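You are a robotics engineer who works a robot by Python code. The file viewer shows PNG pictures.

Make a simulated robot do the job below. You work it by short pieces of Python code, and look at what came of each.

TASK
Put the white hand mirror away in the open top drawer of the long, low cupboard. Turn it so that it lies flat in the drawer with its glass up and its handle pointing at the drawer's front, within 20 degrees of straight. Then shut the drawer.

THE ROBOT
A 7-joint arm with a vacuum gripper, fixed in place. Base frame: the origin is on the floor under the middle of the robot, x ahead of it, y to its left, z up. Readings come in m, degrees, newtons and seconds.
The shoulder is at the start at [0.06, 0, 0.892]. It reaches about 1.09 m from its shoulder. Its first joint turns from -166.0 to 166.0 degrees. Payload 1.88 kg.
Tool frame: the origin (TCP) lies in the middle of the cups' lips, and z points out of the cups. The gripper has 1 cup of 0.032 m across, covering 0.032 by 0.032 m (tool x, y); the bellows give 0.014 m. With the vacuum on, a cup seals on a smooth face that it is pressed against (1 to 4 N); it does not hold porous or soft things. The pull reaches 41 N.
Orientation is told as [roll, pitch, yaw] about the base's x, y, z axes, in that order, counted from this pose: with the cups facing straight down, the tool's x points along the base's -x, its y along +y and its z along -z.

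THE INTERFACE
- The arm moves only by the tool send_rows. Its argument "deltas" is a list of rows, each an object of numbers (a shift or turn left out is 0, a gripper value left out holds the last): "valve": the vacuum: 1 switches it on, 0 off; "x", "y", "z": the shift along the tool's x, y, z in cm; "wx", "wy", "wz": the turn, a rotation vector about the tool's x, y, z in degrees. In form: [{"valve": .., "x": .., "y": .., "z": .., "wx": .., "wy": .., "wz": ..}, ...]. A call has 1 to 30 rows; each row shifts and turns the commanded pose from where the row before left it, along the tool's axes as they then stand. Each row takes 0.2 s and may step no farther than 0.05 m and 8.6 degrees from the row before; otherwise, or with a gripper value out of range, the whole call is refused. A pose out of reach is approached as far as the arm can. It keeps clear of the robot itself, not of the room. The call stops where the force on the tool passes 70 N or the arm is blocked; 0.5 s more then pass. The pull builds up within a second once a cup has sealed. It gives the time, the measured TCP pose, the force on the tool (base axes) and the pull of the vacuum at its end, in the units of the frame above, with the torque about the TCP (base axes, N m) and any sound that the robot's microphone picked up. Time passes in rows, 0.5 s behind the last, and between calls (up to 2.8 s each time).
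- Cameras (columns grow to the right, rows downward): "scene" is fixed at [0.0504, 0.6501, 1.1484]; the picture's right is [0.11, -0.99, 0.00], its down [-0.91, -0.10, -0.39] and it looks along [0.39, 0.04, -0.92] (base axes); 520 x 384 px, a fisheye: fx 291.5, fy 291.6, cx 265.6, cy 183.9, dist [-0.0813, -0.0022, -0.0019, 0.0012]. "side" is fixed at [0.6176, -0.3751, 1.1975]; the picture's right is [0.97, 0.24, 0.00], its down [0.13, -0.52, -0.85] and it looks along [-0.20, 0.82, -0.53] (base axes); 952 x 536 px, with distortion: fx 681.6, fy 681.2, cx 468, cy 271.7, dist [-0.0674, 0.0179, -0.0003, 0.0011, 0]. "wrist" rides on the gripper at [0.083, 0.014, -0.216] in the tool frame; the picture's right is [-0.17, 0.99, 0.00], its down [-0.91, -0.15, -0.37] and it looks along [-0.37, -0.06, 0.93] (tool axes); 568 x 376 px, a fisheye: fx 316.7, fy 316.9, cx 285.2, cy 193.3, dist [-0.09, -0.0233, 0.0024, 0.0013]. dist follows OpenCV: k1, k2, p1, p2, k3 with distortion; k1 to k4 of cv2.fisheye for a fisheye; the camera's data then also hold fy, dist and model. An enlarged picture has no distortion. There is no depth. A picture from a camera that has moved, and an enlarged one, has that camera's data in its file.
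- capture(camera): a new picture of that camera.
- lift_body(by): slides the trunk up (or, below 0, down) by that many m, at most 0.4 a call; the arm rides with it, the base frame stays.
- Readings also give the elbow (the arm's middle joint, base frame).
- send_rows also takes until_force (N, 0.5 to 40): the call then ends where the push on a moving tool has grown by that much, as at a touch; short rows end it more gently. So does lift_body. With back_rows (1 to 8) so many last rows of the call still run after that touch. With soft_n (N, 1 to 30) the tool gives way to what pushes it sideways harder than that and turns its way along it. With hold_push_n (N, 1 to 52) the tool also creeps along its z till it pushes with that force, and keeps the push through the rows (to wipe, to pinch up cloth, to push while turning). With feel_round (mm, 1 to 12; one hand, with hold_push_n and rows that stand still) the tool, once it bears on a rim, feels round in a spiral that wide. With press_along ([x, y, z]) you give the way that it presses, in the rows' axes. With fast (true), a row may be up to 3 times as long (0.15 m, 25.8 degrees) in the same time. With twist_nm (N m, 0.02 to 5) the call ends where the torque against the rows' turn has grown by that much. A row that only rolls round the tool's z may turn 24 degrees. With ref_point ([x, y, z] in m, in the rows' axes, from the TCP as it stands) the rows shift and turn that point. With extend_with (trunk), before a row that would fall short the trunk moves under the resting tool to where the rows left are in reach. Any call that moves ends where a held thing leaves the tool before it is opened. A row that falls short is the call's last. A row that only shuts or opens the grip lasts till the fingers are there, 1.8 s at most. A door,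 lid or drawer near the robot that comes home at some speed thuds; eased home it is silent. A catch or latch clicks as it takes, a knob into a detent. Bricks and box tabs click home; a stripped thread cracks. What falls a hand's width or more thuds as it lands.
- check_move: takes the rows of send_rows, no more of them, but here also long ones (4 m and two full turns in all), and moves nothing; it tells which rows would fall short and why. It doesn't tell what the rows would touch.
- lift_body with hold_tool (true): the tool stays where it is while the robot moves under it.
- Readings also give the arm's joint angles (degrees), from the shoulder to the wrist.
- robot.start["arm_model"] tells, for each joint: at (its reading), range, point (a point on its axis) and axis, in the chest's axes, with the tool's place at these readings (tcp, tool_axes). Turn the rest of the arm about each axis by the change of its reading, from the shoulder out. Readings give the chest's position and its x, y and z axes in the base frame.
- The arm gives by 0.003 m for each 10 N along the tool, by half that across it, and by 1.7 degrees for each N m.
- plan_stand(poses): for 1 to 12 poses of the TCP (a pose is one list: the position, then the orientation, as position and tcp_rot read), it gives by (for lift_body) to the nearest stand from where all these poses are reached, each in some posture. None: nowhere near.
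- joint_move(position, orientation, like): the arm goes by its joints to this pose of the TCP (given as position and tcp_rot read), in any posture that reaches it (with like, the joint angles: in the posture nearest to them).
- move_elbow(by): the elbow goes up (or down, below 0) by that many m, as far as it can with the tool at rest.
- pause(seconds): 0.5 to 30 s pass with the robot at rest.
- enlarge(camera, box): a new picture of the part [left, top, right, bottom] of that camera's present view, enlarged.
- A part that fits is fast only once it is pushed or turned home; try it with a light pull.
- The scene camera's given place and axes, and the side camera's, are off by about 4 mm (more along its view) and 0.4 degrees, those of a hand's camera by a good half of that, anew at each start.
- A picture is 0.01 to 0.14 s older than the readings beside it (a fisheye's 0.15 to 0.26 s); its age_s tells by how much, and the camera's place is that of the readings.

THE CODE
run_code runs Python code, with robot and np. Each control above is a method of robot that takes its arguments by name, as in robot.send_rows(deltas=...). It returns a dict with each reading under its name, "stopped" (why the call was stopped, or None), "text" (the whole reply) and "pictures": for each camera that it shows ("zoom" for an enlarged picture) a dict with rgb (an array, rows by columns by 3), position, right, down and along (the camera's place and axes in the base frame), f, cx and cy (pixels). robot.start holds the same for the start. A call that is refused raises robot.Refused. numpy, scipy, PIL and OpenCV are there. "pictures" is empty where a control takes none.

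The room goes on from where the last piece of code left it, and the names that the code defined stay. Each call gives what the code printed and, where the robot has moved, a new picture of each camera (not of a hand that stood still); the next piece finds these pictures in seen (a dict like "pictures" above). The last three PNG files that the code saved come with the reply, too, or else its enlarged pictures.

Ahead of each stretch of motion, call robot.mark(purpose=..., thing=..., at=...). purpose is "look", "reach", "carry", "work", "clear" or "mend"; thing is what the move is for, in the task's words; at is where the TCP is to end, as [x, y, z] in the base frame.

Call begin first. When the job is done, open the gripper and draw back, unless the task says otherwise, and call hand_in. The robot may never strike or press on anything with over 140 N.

Request:
begin()

```text
The code runs in /workdir/runs/start0.
clock: 0.0
position: [0.2628, 0.5002, 0.8552]
tcp_rot: [-0.1, 0.0, 0.0]
contact_force: [1.3, 0.2, 0.2]
torque: [0.02, 0.03, 0.0]
pull: 0.0
joint angles: [-67.9, 12.9, 12.1, 83.7, -24.5, 84.6, 43.5]
elbow: [0.1201, 0.1506, 1.2497]
trunk travel left (down, up): [-0.335, 0.255]
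chest position: [-0.0001, 0.0011, 0.8917]
chest axes: [[1.0, 0.0, 0.0001], [0.0, 1.0, -0.0012], [-0.0001, 0.0012, 1.0]]
at 0 s; pictures: scene, wrist, side
```

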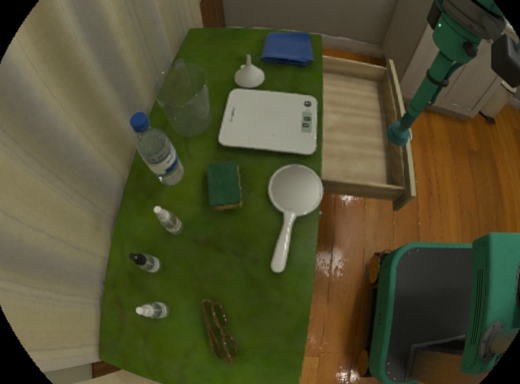

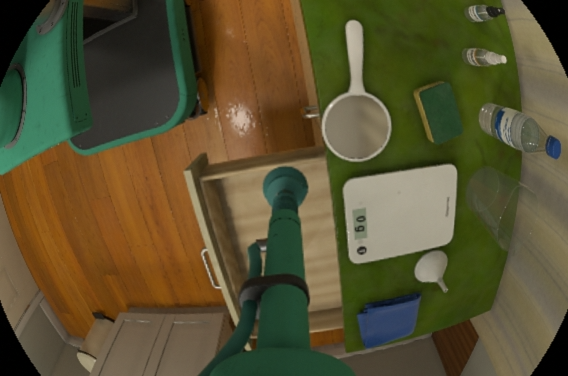

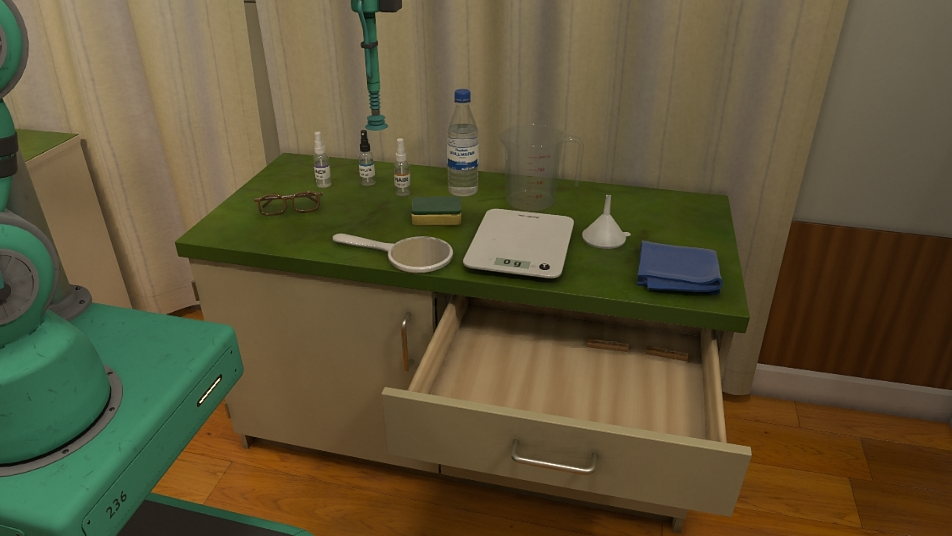

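```python
import cv2, json
from PIL import Image
S=robot.start
print(S.keys())
for k,p in S['pictures'].items():
    print(k,{a:(b if a!='rgb' else b.shape) for a,b in p.items()})
print(S['arm_model'])
z1=robot.enlarge(camera='side',box=[310,200,490,301])['pictures']['zoom']
z2=robot.enlarge(camera='side',box=[360,270,780,536])['pictures']['zoom']
z3=robot.enlarge(camera='scene',box=[240,150,360,285])['pictures']['zoom']
for z in (z1,z2,z3): print({a:(b if a!='rgb' else b.shape) for a,b in z.items()})
```

```text
dict_keys(['stopped', 'text', 'clock', 'position', 'tcp_rot', 'contact_force', 'torque', 'pull', 'joint angles', 'elbow', 'trunk travel left (down, up)', 'chest position', 'chest axes', 'pictures', 'arm_model'])
scene {'position': array([0.0504, 0.6501, 1.1484]), 'right': array([ 0.1137, -0.9935,  0.    ]), 'down': array([-0.9137, -0.1045, -0.3927]), 'along': array([ 0.3902,  0.0446, -0.9197]), 'f': 291.5, 'cx': 265.6, 'cy': 183.9, 'fy': 291.6, 'dist': array([-0.0813, -0.0022, -0.0019,  0.0012]), 'model': 'fisheye', 'age_s': 0.194, 'rgb': (384, 520, 3)}
wrist {'position': array([0.1811, 0.5136, 1.0701]), 'right': array([0.1651, 0.9863, 0.    ]), 'down': array([ 0.914 , -0.1529,  0.3759]), 'along': array([ 0.3708, -0.062 , -0.9267]), 'f': 316.7, 'cx': 285.2, 'cy': 193.3, 'fy': 316.9, 'dist': array([-0.09  , -0.0233,  0.0024,  0.0013]), 'model': 'fisheye', 'age_s': 0.198, 'rgb': (376, 568, 3)}
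side {'position': array([ 0.6176, -0.3751,  1.1975]), 'right': array([0.9712, 0.2383, 0.    ]), 'down': array([ 0.1272, -0.5185, -0.8456]), 'along': array([-0.2015,  0.8212, -0.5339]), 'f': 681.6, 'cx': 468.0, 'cy': 271.7, 'fy': 681.2, 'dist': array([-0.0674,  0.0179, -0.0003,  0.0011,  0.    ]), 'model': 'radial', 'age_s': 0.088, 'rgb': (536, 952, 3)}
{'at': [-67.94, 12.92, 12.09, 83.67, -24.47, 84.61, 43.49], 'range': [[-164.0, 164.0], [-84.0, 118.0], [-26.0, 95.0], [2.0, 147.0], [-164.0, 164.0], [-164.0, 164.0], [-172.0, 172.0]], 'point': [[0.06, -0.0009, -0.1724], [0.0601, -0.0011, 0.0006], [0.0767, 0.0398, 0.1939], [0.1216, 0.1504, 0.357], [0.1699, 0.2696, 0.3554], [0.2624, 0.4981, 0.2723], [0.2624, 0.4982, 0.2023]], 'axis': [[-0.0001, 0.0012, -1.0], [-0.9268, 0.3755, 0.0005], [-0.9268, 0.3755, 0.0005], [-0.9268, 0.3755, 0.0005], [0.3557, 0.8784, -0.3193], [-0.5957, 0.6292, -0.4992], [0.0, 0.0015, -1.0]], 'slides': [False, False, False, False, False, False, False], 'tcp': [0.2624, 0.4985, -0.0337], 'tool_axes': [[-1.0, 0.0005, 0.0], [0.0005, 1.0, 0.0015], [0.0, 0.0015, -1.0]]}
{'position': array([ 0.6176, -0.3751,  1.1975]), 'right': array([0.9712, 0.2383, 0.    ]), 'down': array([ 0.1272, -0.5185, -0.8456]), 'along': array([-0.2015,  0.8212, -0.5339]), 'f': 3589.5, 'cx': 836.1, 'cy': 380.5, 'age_s': 0.088, 'rgb': (537, 952, 3)}
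{'position': array([ 0.6176, -0.3751,  1.1975]), 'right': array([0.9712, 0.2383, 0.    ]), 'down': array([ 0.1272, -0.5185, -0.8456]), 'along': array([-0.2015,  0.8212, -0.5339]), 'f': 1344.2, 'cx': 269.5, 'cy': 3.3, 'age_s': 0.088, 'rgb': (537, 952, 3)}
{'position': array([0.0504, 0.6501, 1.1484]), 'right': array([ 0.1137, -0.9935,  0.    ]), 'down': array([-0.9137, -0.1045, -0.3927]), 'along': array([ 0.3902,  0.0446, -0.9197]), 'f': 1027.3, 'cx': 123.4, 'cy': 125.3, 'age_s': 0.194, 'rgb': (520, 520, 3)}
at 0 s; pictures: 002_zoom.png, 003_zoom.png, 004_zoom.png
```

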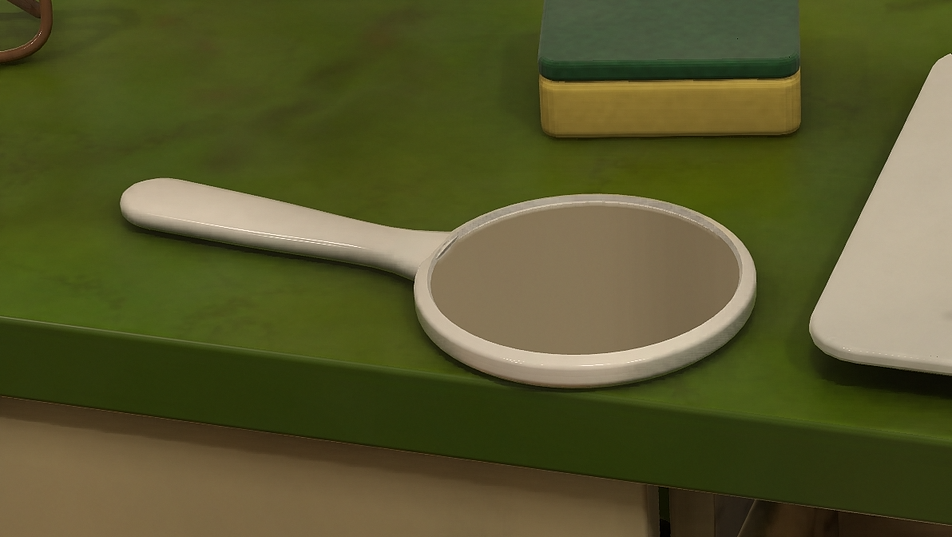

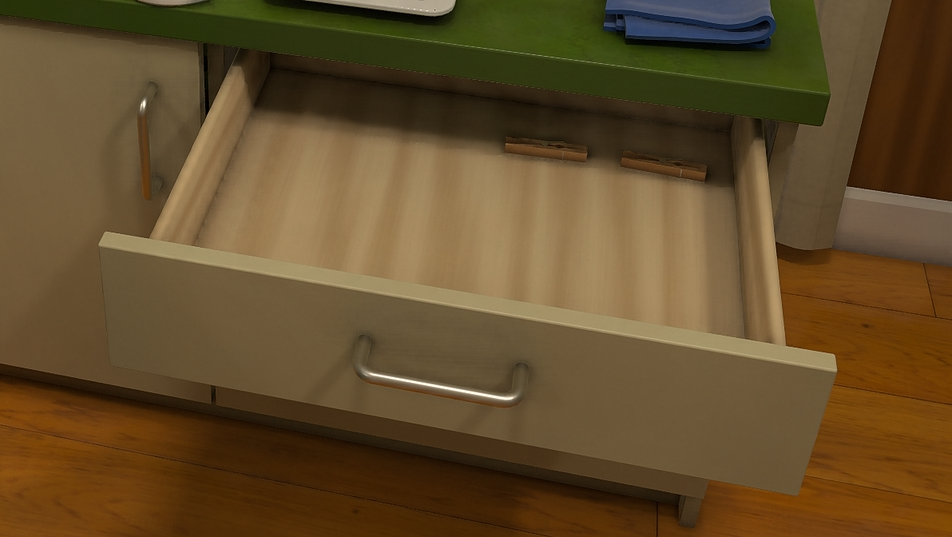

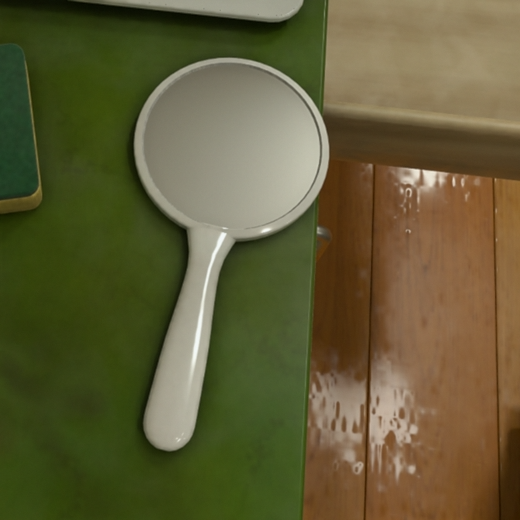

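```python
z4=robot.enlarge(camera='wrist',box=[290,5,430,175])['pictures']['zoom']
z5=robot.enlarge(camera='wrist',box=[170,130,370,370])['pictures']['zoom']
z6=robot.enlarge(camera='scene',box=[290,30,450,220])['pictures']['zoom']
for z in (z4,z5,z6): print({a:(b if a!='rgb' else b.shape) for a,b in z.items()})
```

```text
{'position': array([0.1811, 0.5136, 1.0701]), 'right': array([0.1651, 0.9863, 0.    ]), 'down': array([ 0.914 , -0.1529,  0.3759]), 'along': array([ 0.3708, -0.062 , -0.9267]), 'f': 743.5, 'cx': 43.1, 'cy': 610.8, 'age_s': 0.198, 'rgb': (568, 568, 3)}
{'position': array([0.1811, 0.5136, 1.0701]), 'right': array([0.1651, 0.9863, 0.    ]), 'down': array([ 0.914 , -0.1529,  0.3759]), 'along': array([ 0.3708, -0.062 , -0.9267]), 'f': 615.7, 'cx': 325.4, 'cy': 133.0, 'age_s': 0.198, 'rgb': (568, 568, 3)}
{'position': array([0.0504, 0.6501, 1.1484]), 'right': array([ 0.1137, -0.9935,  0.    ]), 'down': array([-0.9137, -0.1045, -0.3927]), 'along': array([ 0.3902,  0.0446, -0.9197]), 'f': 560.2, 'cx': -24.6, 'cy': 434.6, 'age_s': 0.194, 'rgb': (520, 520, 3)}
at 0 s; pictures: 005_zoom.png, 006_zoom.png, 007_zoom.png
```

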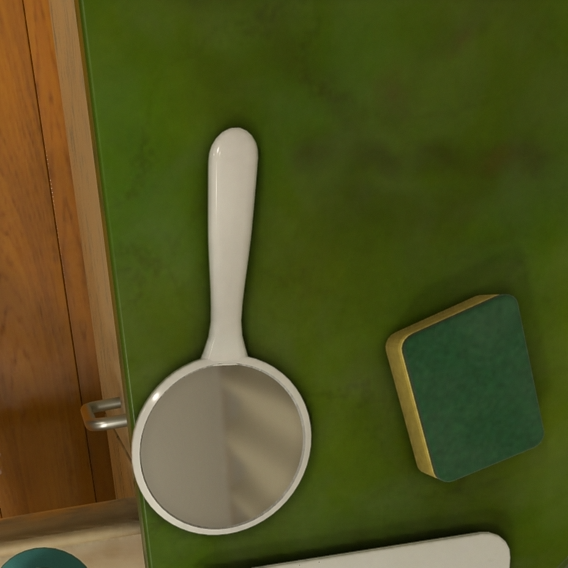

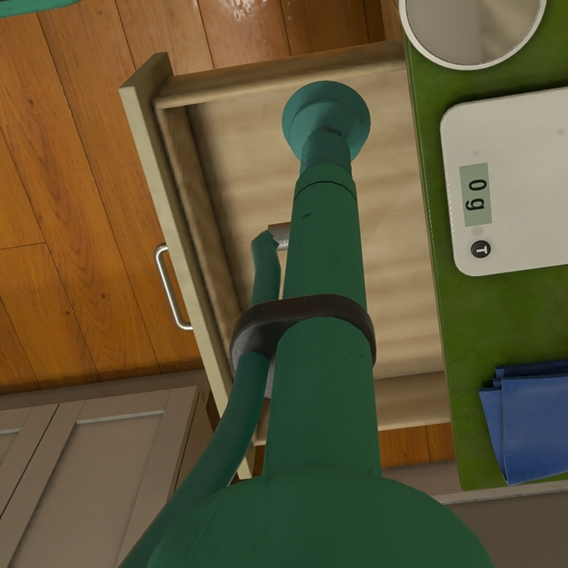

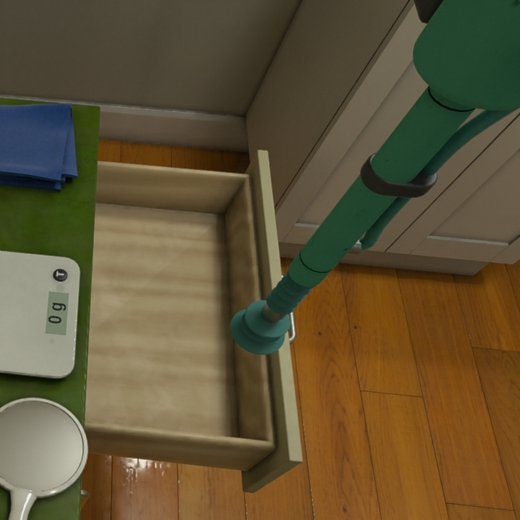

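```python
np.set_printoptions(precision=4,suppress=True)
def ray(p,u,v):
    if 'dist' in p and p.get('model'):
        K=np.array([[p['f'],0,p['cx']],[0,p['fy'],p['cy']],[0,0,1]])
        pt=np.array([[[u,v]]],float)
        if p['model']=='fisheye': x,y=cv2.fisheye.undistortPoints(pt,K,np.array(p['dist']))[0,0]
        else: x,y=cv2.undistortPoints(pt,K,np.array(p['dist']))[0,0]
    else:
        x=(u-p['cx'])/p['f'];y=(v-p['cy'])/p['f']
    d=x*np.array(p['right'])+y*np.array(p['down'])+np.array(p['along'])
    return np.array(p['position']),d/np.linalg.norm(d)
def tri(*obs):
    A=np.zeros((3,3));b=np.zeros(3);rs=[]
    for p,u,v in obs:
        o,d=ray(p,u,v);M=np.eye(3)-np.outer(d,d);A+=M;b+=M@o;rs.append((o,M))
    X=np.linalg.solve(A,b)
    return X,[round(float(np.linalg.norm(M@(X-o))),4) for o,M in rs]
def onz(p,u,v,z):
    o,d=ray(p,u,v);return o+d*(z-o[2])/d[2]
def proj(p,X):
    X=np.atleast_2d(X)-np.array(p['position'])
    c=np.stack([X@np.array(p['right']),X@np.array(p['down']),X@np.array(p['along'])],1)
    if 'dist' in p and p.get('model'):
        K=np.array([[p['f'],0,p['cx']],[0,p['fy'],p['cy']],[0,0,1]])
        if p['model']=='fisheye': return cv2.fisheye.projectPoints(c[None],np.zeros(3),np.zeros(3),K,np.array(p['dist']))[0].reshape(-1,2)
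        return cv2.projectPoints(c,np.zeros(3),np.zeros(3),K,np.array(p['dist']))[0].reshape(-1,2)
    return np.stack([p['cx']+p['f']*c[:,0]/c[:,2],p['cy']+p['f']*c[:,1]/c[:,2]],1)
print('mirror centre',tri((z1,585,276),(z3,232,146),(z4,222,446)))
print('handle end',tri((z1,124,200),(z3,165,449),(z4,235,128)))
print('front top left outer',tri((z2,99,246),(z6,302,461),(z5,119,88)))
print('front top left inner',tri((z2,105,233),(z6,290,461),(z5,134,86)))
print('front top right outer',tri((z2,837,371),(z6,268,151)))
print('front top right inner',tri((z2,835,355),(z6,258,150)))
print('front bottom left',tri((z2,110,364),(z6,254,492),(z5,155,53)))
print('counter right front top',tri((z2,830,94),(z6,100,106),(z5,460,490)))
print('side left at front',tri((z2,152,238),(z6,272,447),(z5,155,97)))
print('handle L', tri((z2,359,372),(z5,157,250),(z6,294,339)))
print('handle R', tri((z2,516,402),(z5,180,327)))
```

```text
mirror centre (array([0.2847, 0.6139, 0.5819]), [0.0032, 0.002, 0.0031])
handle end (array([0.1084, 0.6359, 0.5767]), [0.0028, 0.0015, 0.0032])
front top left outer (array([0.3227, 0.2983, 0.533 ]), [0.0032, 0.0023, 0.0017])
front top left inner (array([0.3222, 0.3122, 0.5329]), [0.0033, 0.0031, 0.0009])
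front top right outer (array([0.825 , 0.2939, 0.5389]), [0.0023, 0.0023])
front top right inner (array([0.8256, 0.3085, 0.5385]), [0.0021, 0.0021])
front bottom left (array([0.3225, 0.2994, 0.4111]), [0.0033, 0.0028, 0.0023])
counter right front top (array([0.8399, 0.557 , 0.5748]), [0.0012, 0.0028, 0.0033])
side left at front (array([0.3454, 0.3254, 0.5191]), [0.0109, 0.0047, 0.0065])
handle L (array([0.5217, 0.2658, 0.4901]), [0.0019, 0.0031, 0.0033])
handle R (array([0.6293, 0.2668, 0.4878]), [0.0015, 0.0015])
at 0 s; pictures: none, as the robot has not moved
```

```python
z7=robot.enlarge(camera='side',box=[370,280,530,420])['pictures']['zoom']
z8=robot.enlarge(camera='scene',box=[310,140,425,220])['pictures']['zoom']
z9=robot.enlarge(camera='scene',box=[310,40,420,120])['pictures']['zoom']
```

```text
at 0 s; pictures: 008_zoom.png, 009_zoom.png, 010_zoom.png
```

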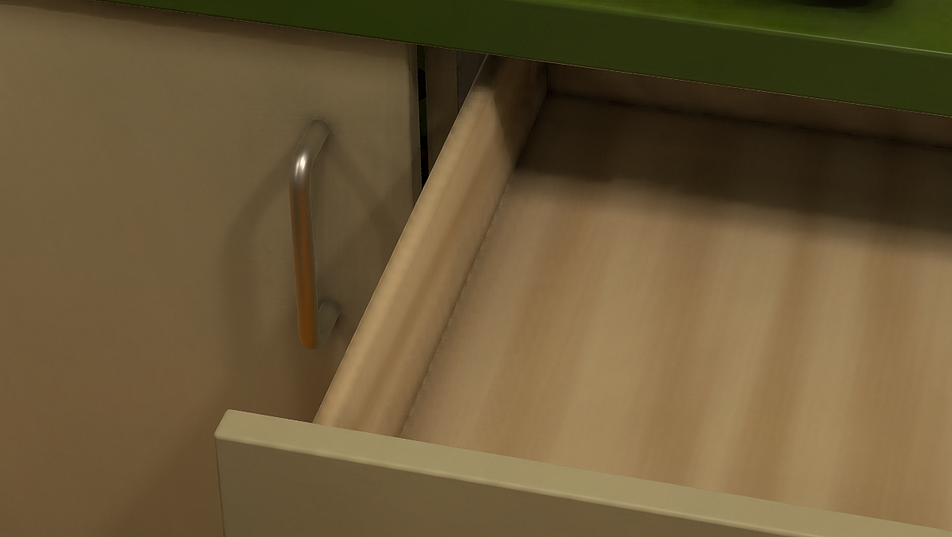

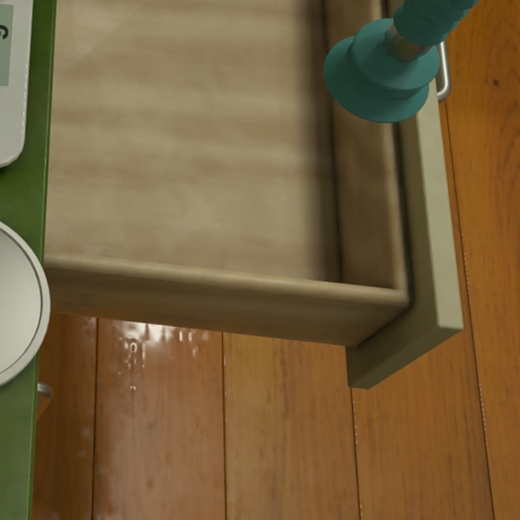

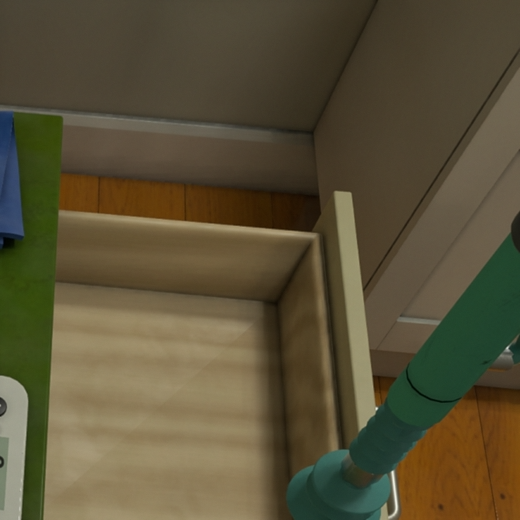

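```python
z10=robot.enlarge(camera='side',box=[570,300,790,470])['pictures']['zoom']
z11=robot.enlarge(camera='wrist',box=[175,140,275,240])['pictures']['zoom']
z12=robot.enlarge(camera='wrist',box=[300,75,410,185])['pictures']['zoom']
```

```text
at 0 s; pictures: 011_zoom.png, 012_zoom.png, 013_zoom.png
```

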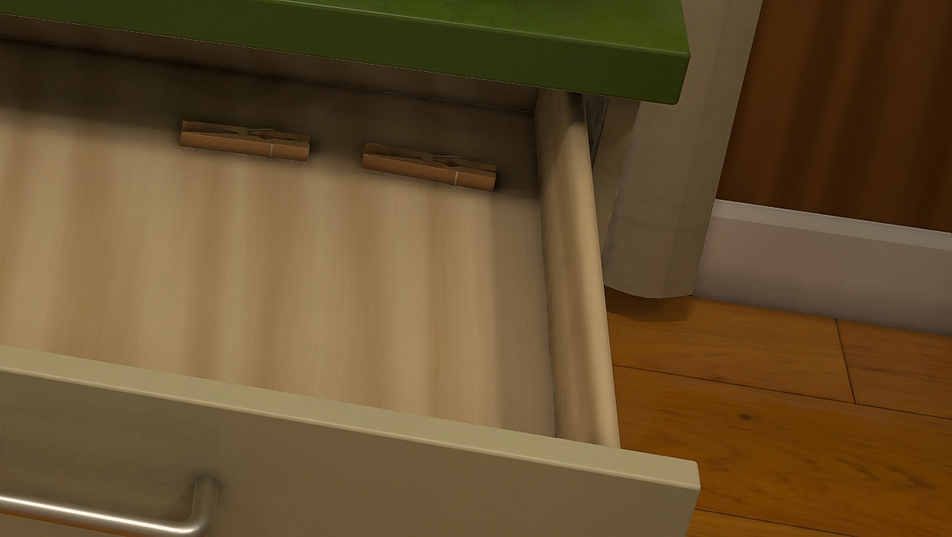

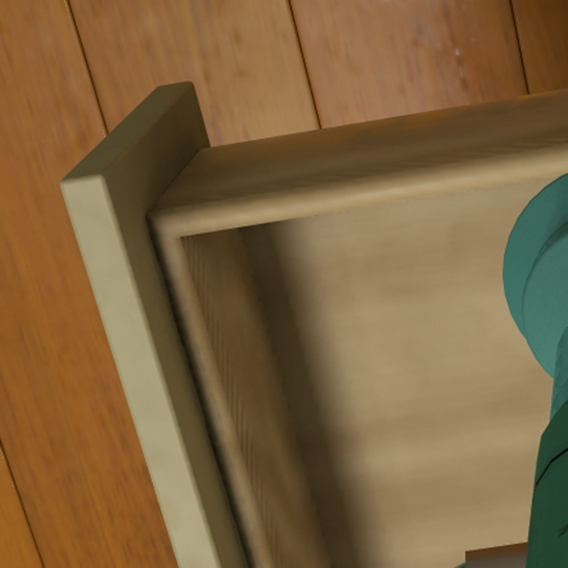

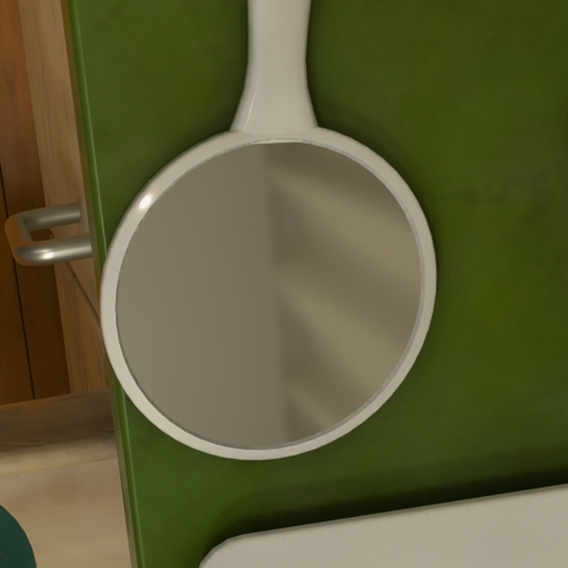

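```python
print('face TL outer',tri((z7,215,436),(z8,462,328),(z11,61,182)))
print('face TL inner',tri((z7,228,409),(z8,440,327),(z11,103,175)))
print('box top outer corner',tri((z8,411,303),(z11,148,214)))
print('box top inner corner',tri((z8,394,289),(z11,180,237)))
print('box bottom outer corner',tri((z8,357,347),(z11,200,150)))
for z in (0.42,0.425,0.43,0.435,0.44,0.45):
    print(z,'right floor edge scene',onz(z9,276,303,z),onz(z9,56,282,z),'side',onz(z10,555,434,z),onz(z10,534,114,z))
    print('   left floor edge side',onz(z7,402,434,z),onz(z7,549,92,z),' front floor edge wrist',onz(z11,242,229,z),onz(z11,330,560,z),'scene',onz(z8,342,281,z))
for z in (0.50,0.51,0.52):
    print(z,'right inner top corner',onz(z9,313,238,z),onz(z9,319,233,z),'side outer top',onz(z10,620,447,z),onz(z10,583,95,z))
for z in (0.57,0.575):
    print('counter edge',z,onz(z1,0,317,z),onz(z1,951,438,z),onz(z10,690,54,z),onz(z3,326,0,z),onz(z3,304,519,z),onz(z12,72,0,z),onz(z12,140,567,z),onz(z9,62,117,z))
print('counter bottom', [onz(z10,678,104,z) for z in (0.54,0.545,0.55)])
from scipy.optimize import least_squares
gl={'z1':(z1,[(431,281),(585,202),(742,272),(585,354),(470,328),(700,329),(690,219),(480,223)]),
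'z3':(z3,[(144,146),(228,63),(321,150),(238,229),(168,87),(298,205),(296,91),(172,205)]),
'z12':(z12,[(116,310),(285,142),(424,275),(255,450),(160,414),(375,392),(385,182),(160,197)])}
for z in (0.575,0.58,0.585):
  for k,(p,pts) in gl.items():
    P=np.array([onz(p,u,v,z) for u,v in pts])
    r=least_squares(lambda q:np.hypot(P[:,0]-q[0],P[:,1]-q[1])-q[2],[0.28,0.61,0.05])
    print(z,k,r.x,np.abs(r.fun).max().round(4))
  print(' end',onz(z1,121,203,z-.003),onz(z3,165,451,z-.003),onz(z4,235,127,z-.003),' far',onz(z1,757,280,z),onz(z3,240,58,z),onz(z12,250,461,z))
```

```text
face TL outer (array([0.3226, 0.2983, 0.5336]), [0.0031, 0.0022, 0.0013])
face TL inner (array([0.3222, 0.3126, 0.5342]), [0.0036, 0.0032, 0.0013])
box top outer corner (array([0.3405, 0.3196, 0.521 ]), [0.0005, 0.0005])
box top inner corner (array([0.3527, 0.3256, 0.5134]), [0.0008, 0.0008])
box bottom outer corner (array([0.3415, 0.3171, 0.4381]), [0.0015, 0.0015])
0.42 right floor edge scene [0.8106 0.3126 0.42  ] [0.8134 0.5289 0.42  ] side [0.7985 0.4371 0.42  ] [0.7996 0.7037 0.42  ]
   left floor edge side [0.3542 0.436  0.42  ] [0.3548 0.7039 0.42  ]  front floor edge wrist [0.383  0.3209 0.42  ] [0.5424 0.3206 0.42  ] scene [0.3987 0.3147 0.42  ]
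0.425 right floor edge scene [0.8054 0.3149 0.425 ] [0.8082 0.5298 0.425 ] side [0.7973 0.4319 0.425 ] [0.7984 0.6968 0.425 ]
   left floor edge side [0.3559 0.4308 0.425 ] [0.3565 0.6969 0.425 ]  front floor edge wrist [0.3814 0.3224 0.425 ] [0.5396 0.322  0.425 ] scene [0.3963 0.317  0.425 ]
0.43 right floor edge scene [0.8002 0.3172 0.43  ] [0.8029 0.5306 0.43  ] side [0.7961 0.4267 0.43  ] [0.7972 0.6899 0.43  ]
   left floor edge side [0.3576 0.4256 0.43  ] [0.3582 0.69   0.43  ]  front floor edge wrist [0.3799 0.3238 0.43  ] [0.5368 0.3235 0.43  ] scene [0.3939 0.3193 0.43  ]
0.435 right floor edge scene [0.795  0.3195 0.435 ] [0.7977 0.5314 0.435 ] side [0.795  0.4215 0.435 ] [0.7961 0.6829 0.435 ]
   left floor edge side [0.3592 0.4204 0.435 ] [0.3599 0.6831 0.435 ]  front floor edge wrist [0.3783 0.3253 0.435 ] [0.534 0.325 0.435] scene [0.3915 0.3216 0.435 ]
0.44 right floor edge scene [0.7898 0.3219 0.44  ] [0.7925 0.5323 0.44  ] side [0.7938 0.4162 0.44  ] [0.7949 0.676  0.44  ]
   left floor edge side [0.3609 0.4151 0.44  ] [0.3616 0.6761 0.44  ]  front floor edge wrist [0.3767 0.3268 0.44  ] [0.5312 0.3265 0.44  ] scene [0.3891 0.3239 0.44  ]
0.45 right floor edge scene [0.7793 0.3265 0.45  ] [0.782  0.5339 0.45  ] side [0.7915 0.4058 0.45  ] [0.7925 0.6621 0.45  ]
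   left floor edge side [0.3643 0.4047 0.45  ] [0.365  0.6623 0.45  ]  front floor edge wrist [0.3736 0.3298 0.45  ] [0.5257 0.3295 0.45  ] scene [0.3843 0.3285 0.45  ]
0.5 right inner top corner [0.8092 0.3116 0.5   ] [0.8161 0.3058 0.5   ] side outer top [0.8074 0.3524 0.5   ] [0.8076 0.6167 0.5   ]
0.51 right inner top corner [0.7975 0.3169 0.51  ] [0.8043 0.3111 0.51  ] side outer top [0.8047 0.3419 0.51  ] [0.8048 0.6024 0.51  ]
0.52 right inner top corner [0.7858 0.3221 0.52  ] [0.7925 0.3164 0.52  ] side outer top [0.802  0.3315 0.52  ] [0.8021 0.5882 0.52  ]
counter edge 0.57 [0.0977 0.5619 0.57  ] [0.4246 0.5654 0.57  ] [0.8431 0.5656 0.57  ] [0.3981 0.5582 0.57  ] [0.0828 0.5582 0.57  ] [0.1772 0.5602 0.57  ] [0.38   0.5603 0.57  ] [0.8469 0.5543 0.57  ]
counter edge 0.575 [0.1018 0.5544 0.575 ] [0.4261 0.5579 0.575 ] [0.8413 0.5581 0.575 ] [0.3951 0.5589 0.575 ] [0.0826 0.559  0.575 ] [0.1772 0.5597 0.575 ] [0.378  0.5598 0.575 ] [0.84   0.5552 0.575 ]
counter bottom [array([0.8434, 0.5634, 0.54  ]), array([0.8417, 0.5563, 0.545 ]), array([0.84  , 0.5492, 0.55  ])]
0.575 z1 [0.2843 0.6276 0.0519] 0.0013
0.575 z3 [0.2893 0.6114 0.0536] 0.0005
0.575 z12 [0.2856 0.6156 0.0539] 0.0011
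 end [0.1075 0.641  0.572 ] [0.1084 0.6342 0.572 ] [0.104  0.6378 0.572 ]  far [0.3413 0.6381 0.575 ] [0.3473 0.6108 0.575 ] [0.3431 0.6044 0.575 ]
0.58 z1 [0.287  0.6195 0.0515] 0.0013
0.58 z3 [0.2873 0.6117 0.0532] 0.0005
0.58 z12 [0.2846 0.6146 0.0534] 0.0011
 end [0.1116 0.6329 0.577 ] [0.1079 0.6344 0.577 ] [0.1048 0.6366 0.577 ]  far [0.3435 0.63   0.58  ] [0.3448 0.6111 0.58  ] [0.3415 0.6035 0.58  ]
0.585 z1 [0.2896 0.6115 0.0511] 0.0013
0.585 z3 [0.2852 0.6121 0.0527] 0.0005
0.585 z12 [0.2835 0.6135 0.0528] 0.0011
 end [0.1157 0.6247 0.582 ] [0.1074 0.6345 0.582 ] [0.1055 0.6353 0.582 ]  far [0.3457 0.6218 0.585 ] [0.3422 0.6115 0.585 ] [0.3398 0.6026 0.585 ]
at 0 s; pictures: none, as the robot has not moved
```

```python
from scipy.spatial.transform import Rotation as Rot, Slerp
from scipy.interpolate import PchipInterpolator
R0=np.diag([-1.,1,-1])
def Rof(rpy): return Rot.from_euler('xyz',rpy,degrees=True).as_matrix()@R0
def rpyof(R): return Rot.from_matrix(R@R0.T).as_euler('xyz',degrees=True)
def rows_from(poses):
    rows=[]
    for (p0,Ra),(p1,Rb) in zip(poses[:-1],poses[1:]):
        d=Ra.T@(np.array(p1)-np.array(p0))*100
        w=Rot.from_matrix(Ra.T@Rb).as_rotvec(degrees=True)
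        rows.append(dict(x=float(d[0]),y=float(d[1]),z=float(d[2]),wx=float(w[0]),wy=float(w[1]),wz=float(w[2])))
    return rows
def smooth_path(way,vmax=0.035,wmax=7.0):
    # way: list of [x,y,z,roll,pitch,yaw]; eased, flowing path through them
    W=np.array(way,float)
    def cost(a,b): return max(np.linalg.norm(a[:3]-b[:3])/vmax,np.degrees(Rot.from_matrix(Rof(a[3:]).T@Rof(b[3:])).magnitude())/wmax,1e-9)
    s=np.r_[0,np.cumsum([cost(a,b) for a,b in zip(W[:-1],W[1:])])]
    f=PchipInterpolator(s,W)
    ss=np.linspace(0,s[-1],400);D=f(ss)
    c=np.r_[0,np.cumsum([cost(a,b) for a,b in zip(D[:-1],D[1:])])]
    n=max(3,int(np.ceil(c[-1]+2)))
    v=np.minimum(1,np.minimum(np.arange(1,n+1),np.arange(n,0,-1))/3.0)
    u=np.r_[0,np.cumsum(v)]/v.sum()*c[-1]
    Q=f(np.interp(u,c,ss))
    return [(q[:3],Rof(q[3:])) for q in Q]
def cur(r): return list(r['position'])+list(r['tcp_rot'])
def maxstep(rows): return max(np.linalg.norm([r['x'],r['y'],r['z']]) for r in rows),max(np.linalg.norm([r['wx'],r['wy'],r['wz']]) for r in rows)
C=np.array([0.285,0.613]);E=np.array([0.107,0.635]);hd=(E-C)/np.linalg.norm(E-C)
print(np.degrees(np.arctan2(hd[1],hd[0])),np.linalg.norm(E-C))
G=C+0.022*hd;print(G)
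key=[cur(S),[G[0],G[1],0.584,0,0,0],[G[0],G[1],0.65,0,0,0],[0.52,0.47,0.63,0,0,30],[0.53,0.47,0.48,0,0,50],[0.53,0.50,0.446,0,0,97],[0.53,0.45,0.62,0,0,97]]
P=[(k[:3],Rof(k[3:])) for k in key]
Rp=Rot.from_euler('x',90,degrees=True).as_matrix()@Rof([0,0,90]);print(Rp,rpyof(Rp))
P+=[([0.47,0.24,0.60],Rp),([0.47,0.27,0.49],Rp),([0.47,0.58,0.49],Rp)]
print(robot.check_move(deltas=rows_from(P))['text'])
print('other cabinet foot',onz(z6,480,275,0),onz(z6,283,257,0),onz(z6,248,152,0))
print('door corner', tri((z7,318,125),(z12,80,212)), 'door handle', tri((z7,300,170),(z12,30,255)))
```

```text
172.9542308751325 0.17935439777156287
[0.2632 0.6157]
solution.py:74: UserWarning: Gimbal lock detected. Setting third angle to zero since it is not possible to uniquely determine all angles.
[[-0. -1.  0.]
 [-0.  0.  1.]
 [-1.  0. -0.]] [ 90. -90.   0.]
would fall short: row 7, 8, 9 (row 7: joint 3, 7 at its end (1 is at the shoulder); short by 0.053 m and 21.0 degrees; another posture of the arm reaches the last pose; with extend_with the robot looks for a place from which the rows are in reach)
other cabinet foot [ 1.1208 -0.5164  0.    ] [ 1.1224 -0.0255  0.    ] [1.493  0.0356 0.    ]
door corner (array([0.2659, 0.5662, 0.4768]), [0.01, 0.01]) door handle (array([0.2733, 0.5402, 0.4728]), [0.0023, 0.0023])
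at 0 s; pictures: scene, wrist, side
```

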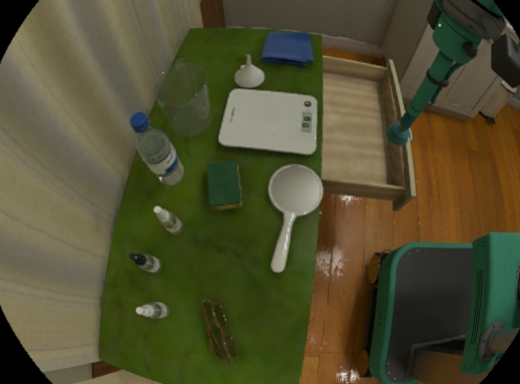

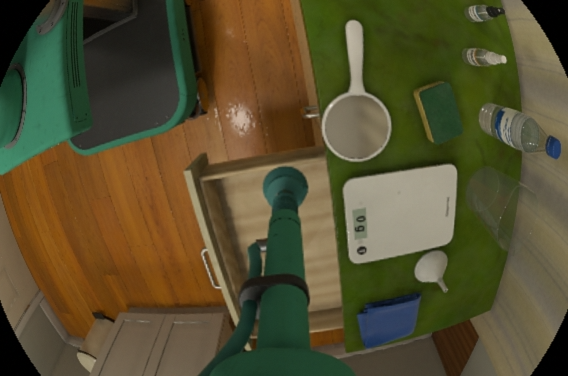

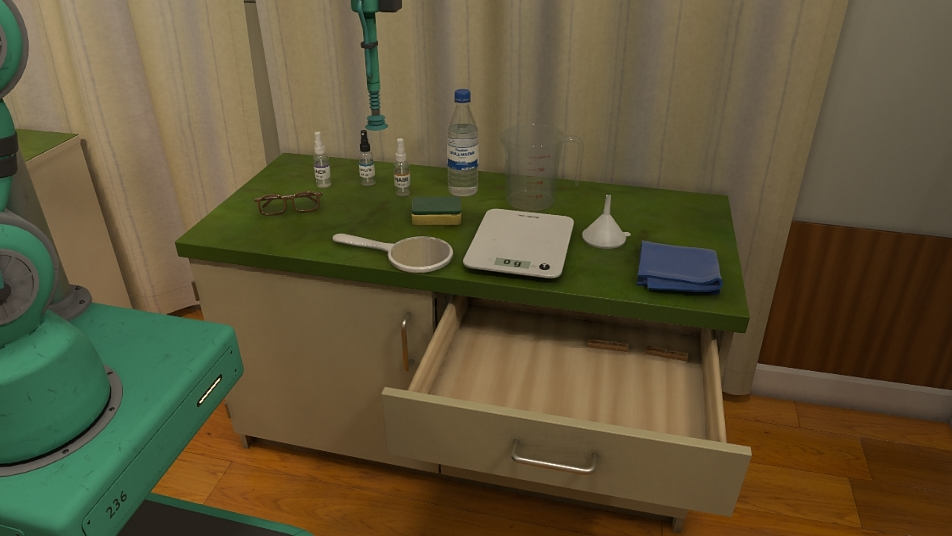

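```python
AM=S['arm_model'];q0=np.array(AM['at']);PT=np.array(AM['point']);AX=np.array(AM['axis']);AX/=np.linalg.norm(AX,axis=1)[:,None]
RG=np.array(AM['range']);chest=np.array(S['chest position'])
def fk(q,ch=None):
    ch=chest if ch is None else ch
    R=np.eye(3);t=np.zeros(3);pts=[]
    for i in range(7):
        pts.append(R@PT[i]+t+ch)
        Ri=Rot.from_rotvec(AX[i]*np.radians(q[i]-q0[i])).as_matrix()
        t=t+R@(PT[i]-Ri@PT[i]);R=R@Ri
    return R@np.array(AM['tcp'])+t+ch,R@np.array(AM['tool_axes']).T,np.array(pts)
def ik(p,R,q,ch=None):
    def f(x):
        a,B,_=fk(x,ch)
        return np.r_[(a-p)*100,Rot.from_matrix(B@R.T).as_rotvec()*30,(x-q)*0.002]
    r=least_squares(f,np.clip(q,RG[:,0]+.01,RG[:,1]-.01),bounds=(RG[:,0],RG[:,1]))
    return r.x,np.linalg.norm(r.fun[:6])
def lin(a,b,n):
    sl=Slerp([0,1],Rot.from_matrix([a[1],b[1]]))
    return [(np.array(a[0])*(1-t)+np.array(b[0])*t,sl(t).as_matrix()) for t in np.linspace(0,1,n+1)[1:]]
def follow(P,q,show=True,n=6):
    for a,b in zip(P[:-1],P[1:]):
        for p,R in lin(a,b,n): q,e=ik(p,R,q)
        if show: print(np.round(b[0],3),q.round(0),round(e,2),'elb',fk(q)[2][3].round(2),'wr',fk(q)[2][5].round(2))
    return q
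qa=follow(P[:7],q0)
for tilt in (45,60,75,90):
  for yaw in (97,45):
    Rp=Rot.from_euler('x',tilt,degrees=True).as_matrix()@Rof([0,0,yaw])
    print(tilt,yaw)
    PP=[P[6],([0.575,0.24,0.60],Rp),([0.575,0.27,0.51],Rp),([0.575,0.58,0.51],Rp)]
    follow(PP,qa)
```

```text
[0.263 0.616 0.584] [-72.  42.  20.  67. -16.  60.  56.] 0.0 elb [0.16 0.31 1.1 ] wr [0.26 0.62 0.89]
[0.263 0.616 0.65 ] [-72.  38.  17.  68. -18.  67.  53.] 0.0 elb [0.16 0.29 1.13] wr [0.26 0.62 0.96]
[0.52 0.47 0.63] [-46.  41.  15.  67. -18.  66.  -2.] 0.0 elb [0.28 0.23 1.12] wr [0.52 0.47 0.94]
[0.53 0.47 0.48] [-45.  55.  18.  61. -14.  53. -19.] 0.0 elb [0.32 0.26 1.03] wr [0.53 0.47 0.79]
[0.53  0.5   0.446] [-47.  64.  14.  55. -15.  55. -65.] 0.0 elb [0.32 0.28 0.98] wr [0.53 0.5  0.75]
[0.53 0.45 0.62] [-44.  42.  14.  70. -17.  63. -70.] 0.0 elb [0.29 0.22 1.12] wr [0.53 0.45 0.93]
45 97
[0.575 0.24  0.6  ] [  -3.   25.   40.   83.   48.   61. -161.] 0.0 elb [0.34 0.01 1.12] wr [0.57 0.02 0.82]
[0.575 0.27  0.51 ] [  -6.   35.   43.   76.   56.   56. -167.] 0.0 elb [0.38 0.03 1.05] wr [0.57 0.05 0.73]
[0.575 0.58  0.51 ] [ -35.   53.   30.   58.   67.   42. -138.] 0.0 elb [0.35 0.21 1.  ] wr [0.57 0.36 0.73]
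45 45
[0.575 0.24  0.6  ] [  -3.   28.   34.   88.   49.   60. -110.] 0.0 elb [0.35 0.01 1.13] wr [0.57 0.02 0.82]
[0.575 0.27  0.51 ] [  -6.   38.   37.   80.   58.   55. -116.] 0.0 elb [0.38 0.03 1.06] wr [0.57 0.05 0.73]
[0.575 0.58  0.51 ] [-35.  55.  25.  62.  68.  42. -87.] 0.0 elb [0.36 0.21 1.  ] wr [0.57 0.36 0.73]
60 97
[0.575 0.24  0.6  ] [   3.   20.   67.   58.   47.   79. -172.] 0.0 elb [ 0.33 -0.01  1.05] wr [ 0.57 -0.02  0.75]
[0.575 0.27  0.51 ] [  -1.   30.   78.   39.   52.   76. -172.] 0.0 elb [0.34 0.   0.96] wr [0.57 0.   0.66]
[0.575 0.58  0.51 ] [ -31.   47.   63.   27.   75.   56. -151.] 0.0 elb [0.33 0.17 0.92] wr [0.57 0.31 0.66]
60 45
[0.575 0.24  0.6  ] [   3.   36.   35.   84.   52.   76. -128.] 0.0 elb [ 0.38 -0.02  1.08] wr [ 0.57 -0.02  0.75]
[0.575 0.27  0.51 ] [  -1.   47.   37.   76.   59.   73. -132.] 0.0 elb [0.41 0.   1.01] wr [0.57 0.01 0.66]
[0.575 0.58  0.51 ] [ -31.   58.   29.   61.   84.   57. -113.] 0.0 elb [0.37 0.19 0.97] wr [0.57 0.32 0.66]
75 97
[0.575 0.24  0.6  ] [   6.   26.   95.   16.   44.   99. -172.] 1.34 elb [ 0.3  -0.02  0.94] wr [ 0.59 -0.05  0.69]
[0.575 0.27  0.51 ] [   2.   43.   95.    2.   49.   94. -172.] 1.39 elb [ 0.3  -0.01  0.87] wr [ 0.58 -0.02  0.6 ]
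[0.575 0.58  0.51 ] [ -29.   59.   74.    2.   81.   69. -160.] 0.0 elb [0.31 0.14 0.83] wr [0.57 0.28 0.59]
75 45
[0.575 0.24  0.6  ] [   6.   46.   36.   78.   51.   93. -142.] 0.0 elb [ 0.4  -0.04  1.02] wr [ 0.57 -0.06  0.68]
[0.575 0.27  0.51 ] [   3.   58.   36.   68.   56.   91. -144.] 0.0 elb [ 0.42 -0.02  0.94] wr [ 0.57 -0.03  0.59]
[0.575 0.58  0.51 ] [ -29.   67.   28.   57.   88.   75. -129.] 0.0 elb [0.39 0.18 0.91] wr [0.57 0.28 0.59]
90 97
[0.575 0.24  0.6  ] [   6.   39.   95.    2.   47.  110. -172.] 4.87 elb [ 0.3  -0.02  0.88] wr [ 0.59 -0.06  0.64]
[0.575 0.27  0.51 ] [   2.   54.   85.    2.   51.  104. -172.] 6.28 elb [ 0.32 -0.01  0.83] wr [ 0.59 -0.02  0.56]
[0.575 0.58  0.51 ] [ -28.   76.   60.    2.   86.   85. -172.] 0.6 elb [0.33 0.14 0.77] wr [0.58 0.28 0.51]
90 45
[0.575 0.24  0.6  ] [   7.   57.   35.   70.   46.  113. -154.] 0.0 elb [ 0.42 -0.05  0.95] wr [ 0.57 -0.07  0.6 ]
[0.575 0.27  0.51 ] [   4.   72.   33.   59.   50.  111. -155.] 0.0 elb [ 0.43 -0.03  0.87] wr [ 0.57 -0.04  0.51]
[0.575 0.58  0.51 ] [ -28.   81.   23.   49.   88.   93. -139.] 0.0 elb [0.39 0.18 0.84] wr [0.57 0.27 0.51]
at 0 s; pictures: none, as the robot has not moved
```

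```python
robot.mark(purpose='reach',thing='white hand mirror',at=[float(G[0]),float(G[1]),0.584])
path=smooth_path([cur(S),[G[0],G[1]-0.012,0.68,0,0,0],[G[0],G[1],0.603,0,0,0]],vmax=0.04)
rows=rows_from(path);print(len(rows),maxstep(rows))
r=robot.send_rows(deltas=rows);print(r['text'])
a1=robot.enlarge(camera='side',box=[310,190,490,291])['pictures']['zoom']
a2=robot.enlarge(camera='wrist',box=[180,0,390,290])['pictures']['zoom']
a3=robot.enlarge(camera='scene',box=[240,150,360,285])['pictures']['zoom']
```

```text
10 (np.float64(3.550593584837923), np.float64(0.024189013209716736))
clock: 2.5
position: [0.2626, 0.6162, 0.6056]
tcp_rot: [-0.2, 0.0, 0.0]
contact_force: [-0.2, -0.2, 1.1]
torque: [0.0, 0.0, 0.0]
pull: 0.0
joint angles: [-71.7, 39.9, 19.6, 67.5, -16.8, 62.1, 55.0]
elbow: [0.1564, 0.3025, 1.1113]
joints allow a turn about the tool's z of: [110.0, -220.0]
trunk travel left (down, up): [-0.335, 0.255]
chest position: [-0.0001, 0.0014, 0.8918]
chest axes: [[1.0, 0.0, 0.0], [0.0, 1.0, -0.0016], [0.0, 0.0016, 1.0]]
at 3 s; pictures: scene, wrist, side, 017_zoom.png, 018_zoom.png, 019_zoom.png
```

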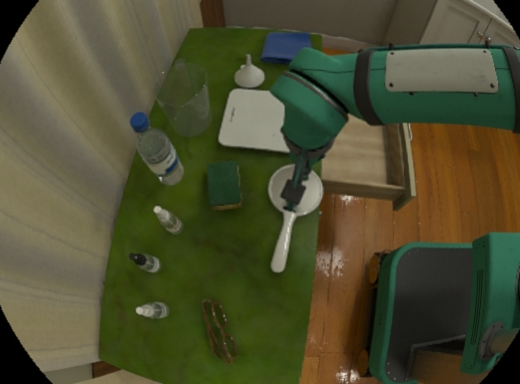

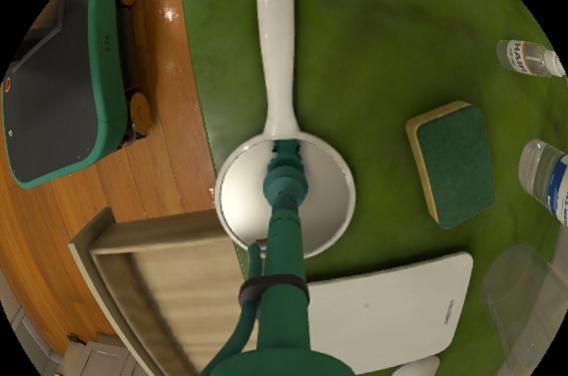

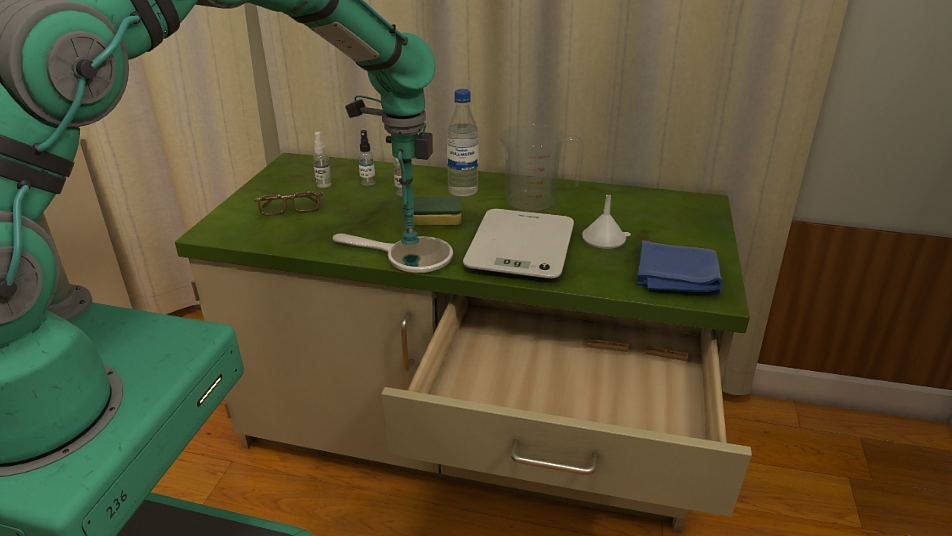

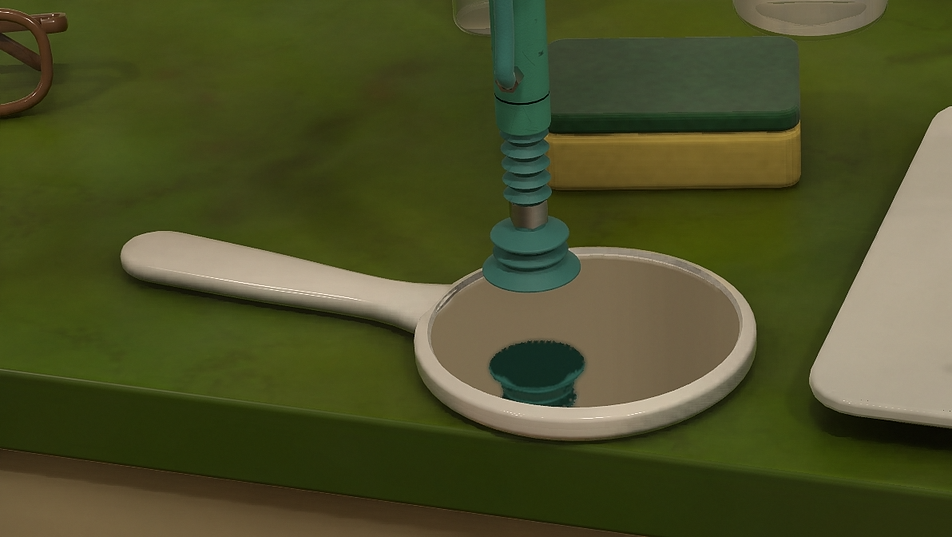

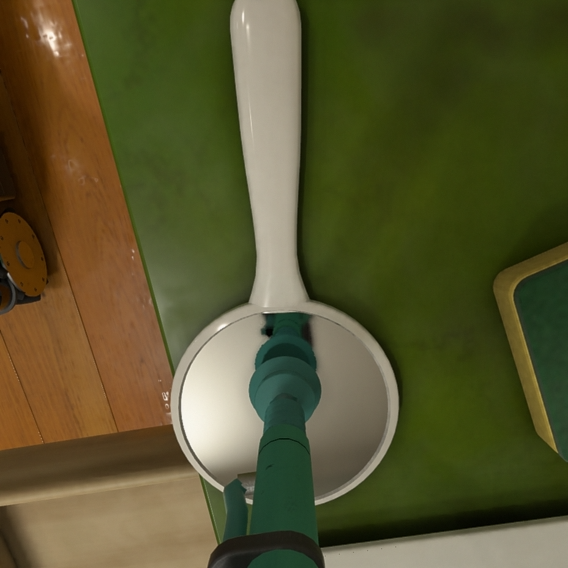

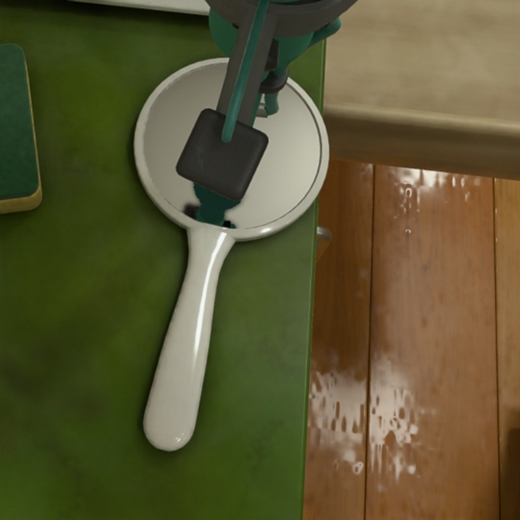

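```python
r=robot.send_rows(deltas=[dict(z=0.5,valve=1)]*3+[dict(z=0.25,valve=1)]*8,until_force=4);print(r['text'])
a1=robot.enlarge(camera='side',box=[310,190,490,291])['pictures']['zoom']
```

```text
clock: 3.9
position: [0.2621, 0.6156, 0.5928]
tcp_rot: [0.2, 0.0, 0.0]
contact_force: [-0.7, -0.4, 0.4]
torque: [-0.01, 0.02, 0.0]
pull: 40.9
joint angles: [-71.7, 41.0, 20.1, 67.0, -16.2, 60.6, 55.4]
elbow: [0.1613, 0.3055, 1.1026]
joints allow a turn about the tool's z of: [110.0, -220.0]
trunk travel left (down, up): [-0.335, 0.255]
chest position: [-0.0013, 0.001, 0.8906]
chest axes: [[1.0, 0.0, 0.0005], [0.0, 1.0, -0.0004], [-0.0005, 0.0004, 1.0]]
stopped in row 4: the force on the tool changed by as much as was asked; the commanded pose now lies on the row's line, as far along as the tool got
at 4 s; pictures: scene, wrist, side, 022_zoom.png
```

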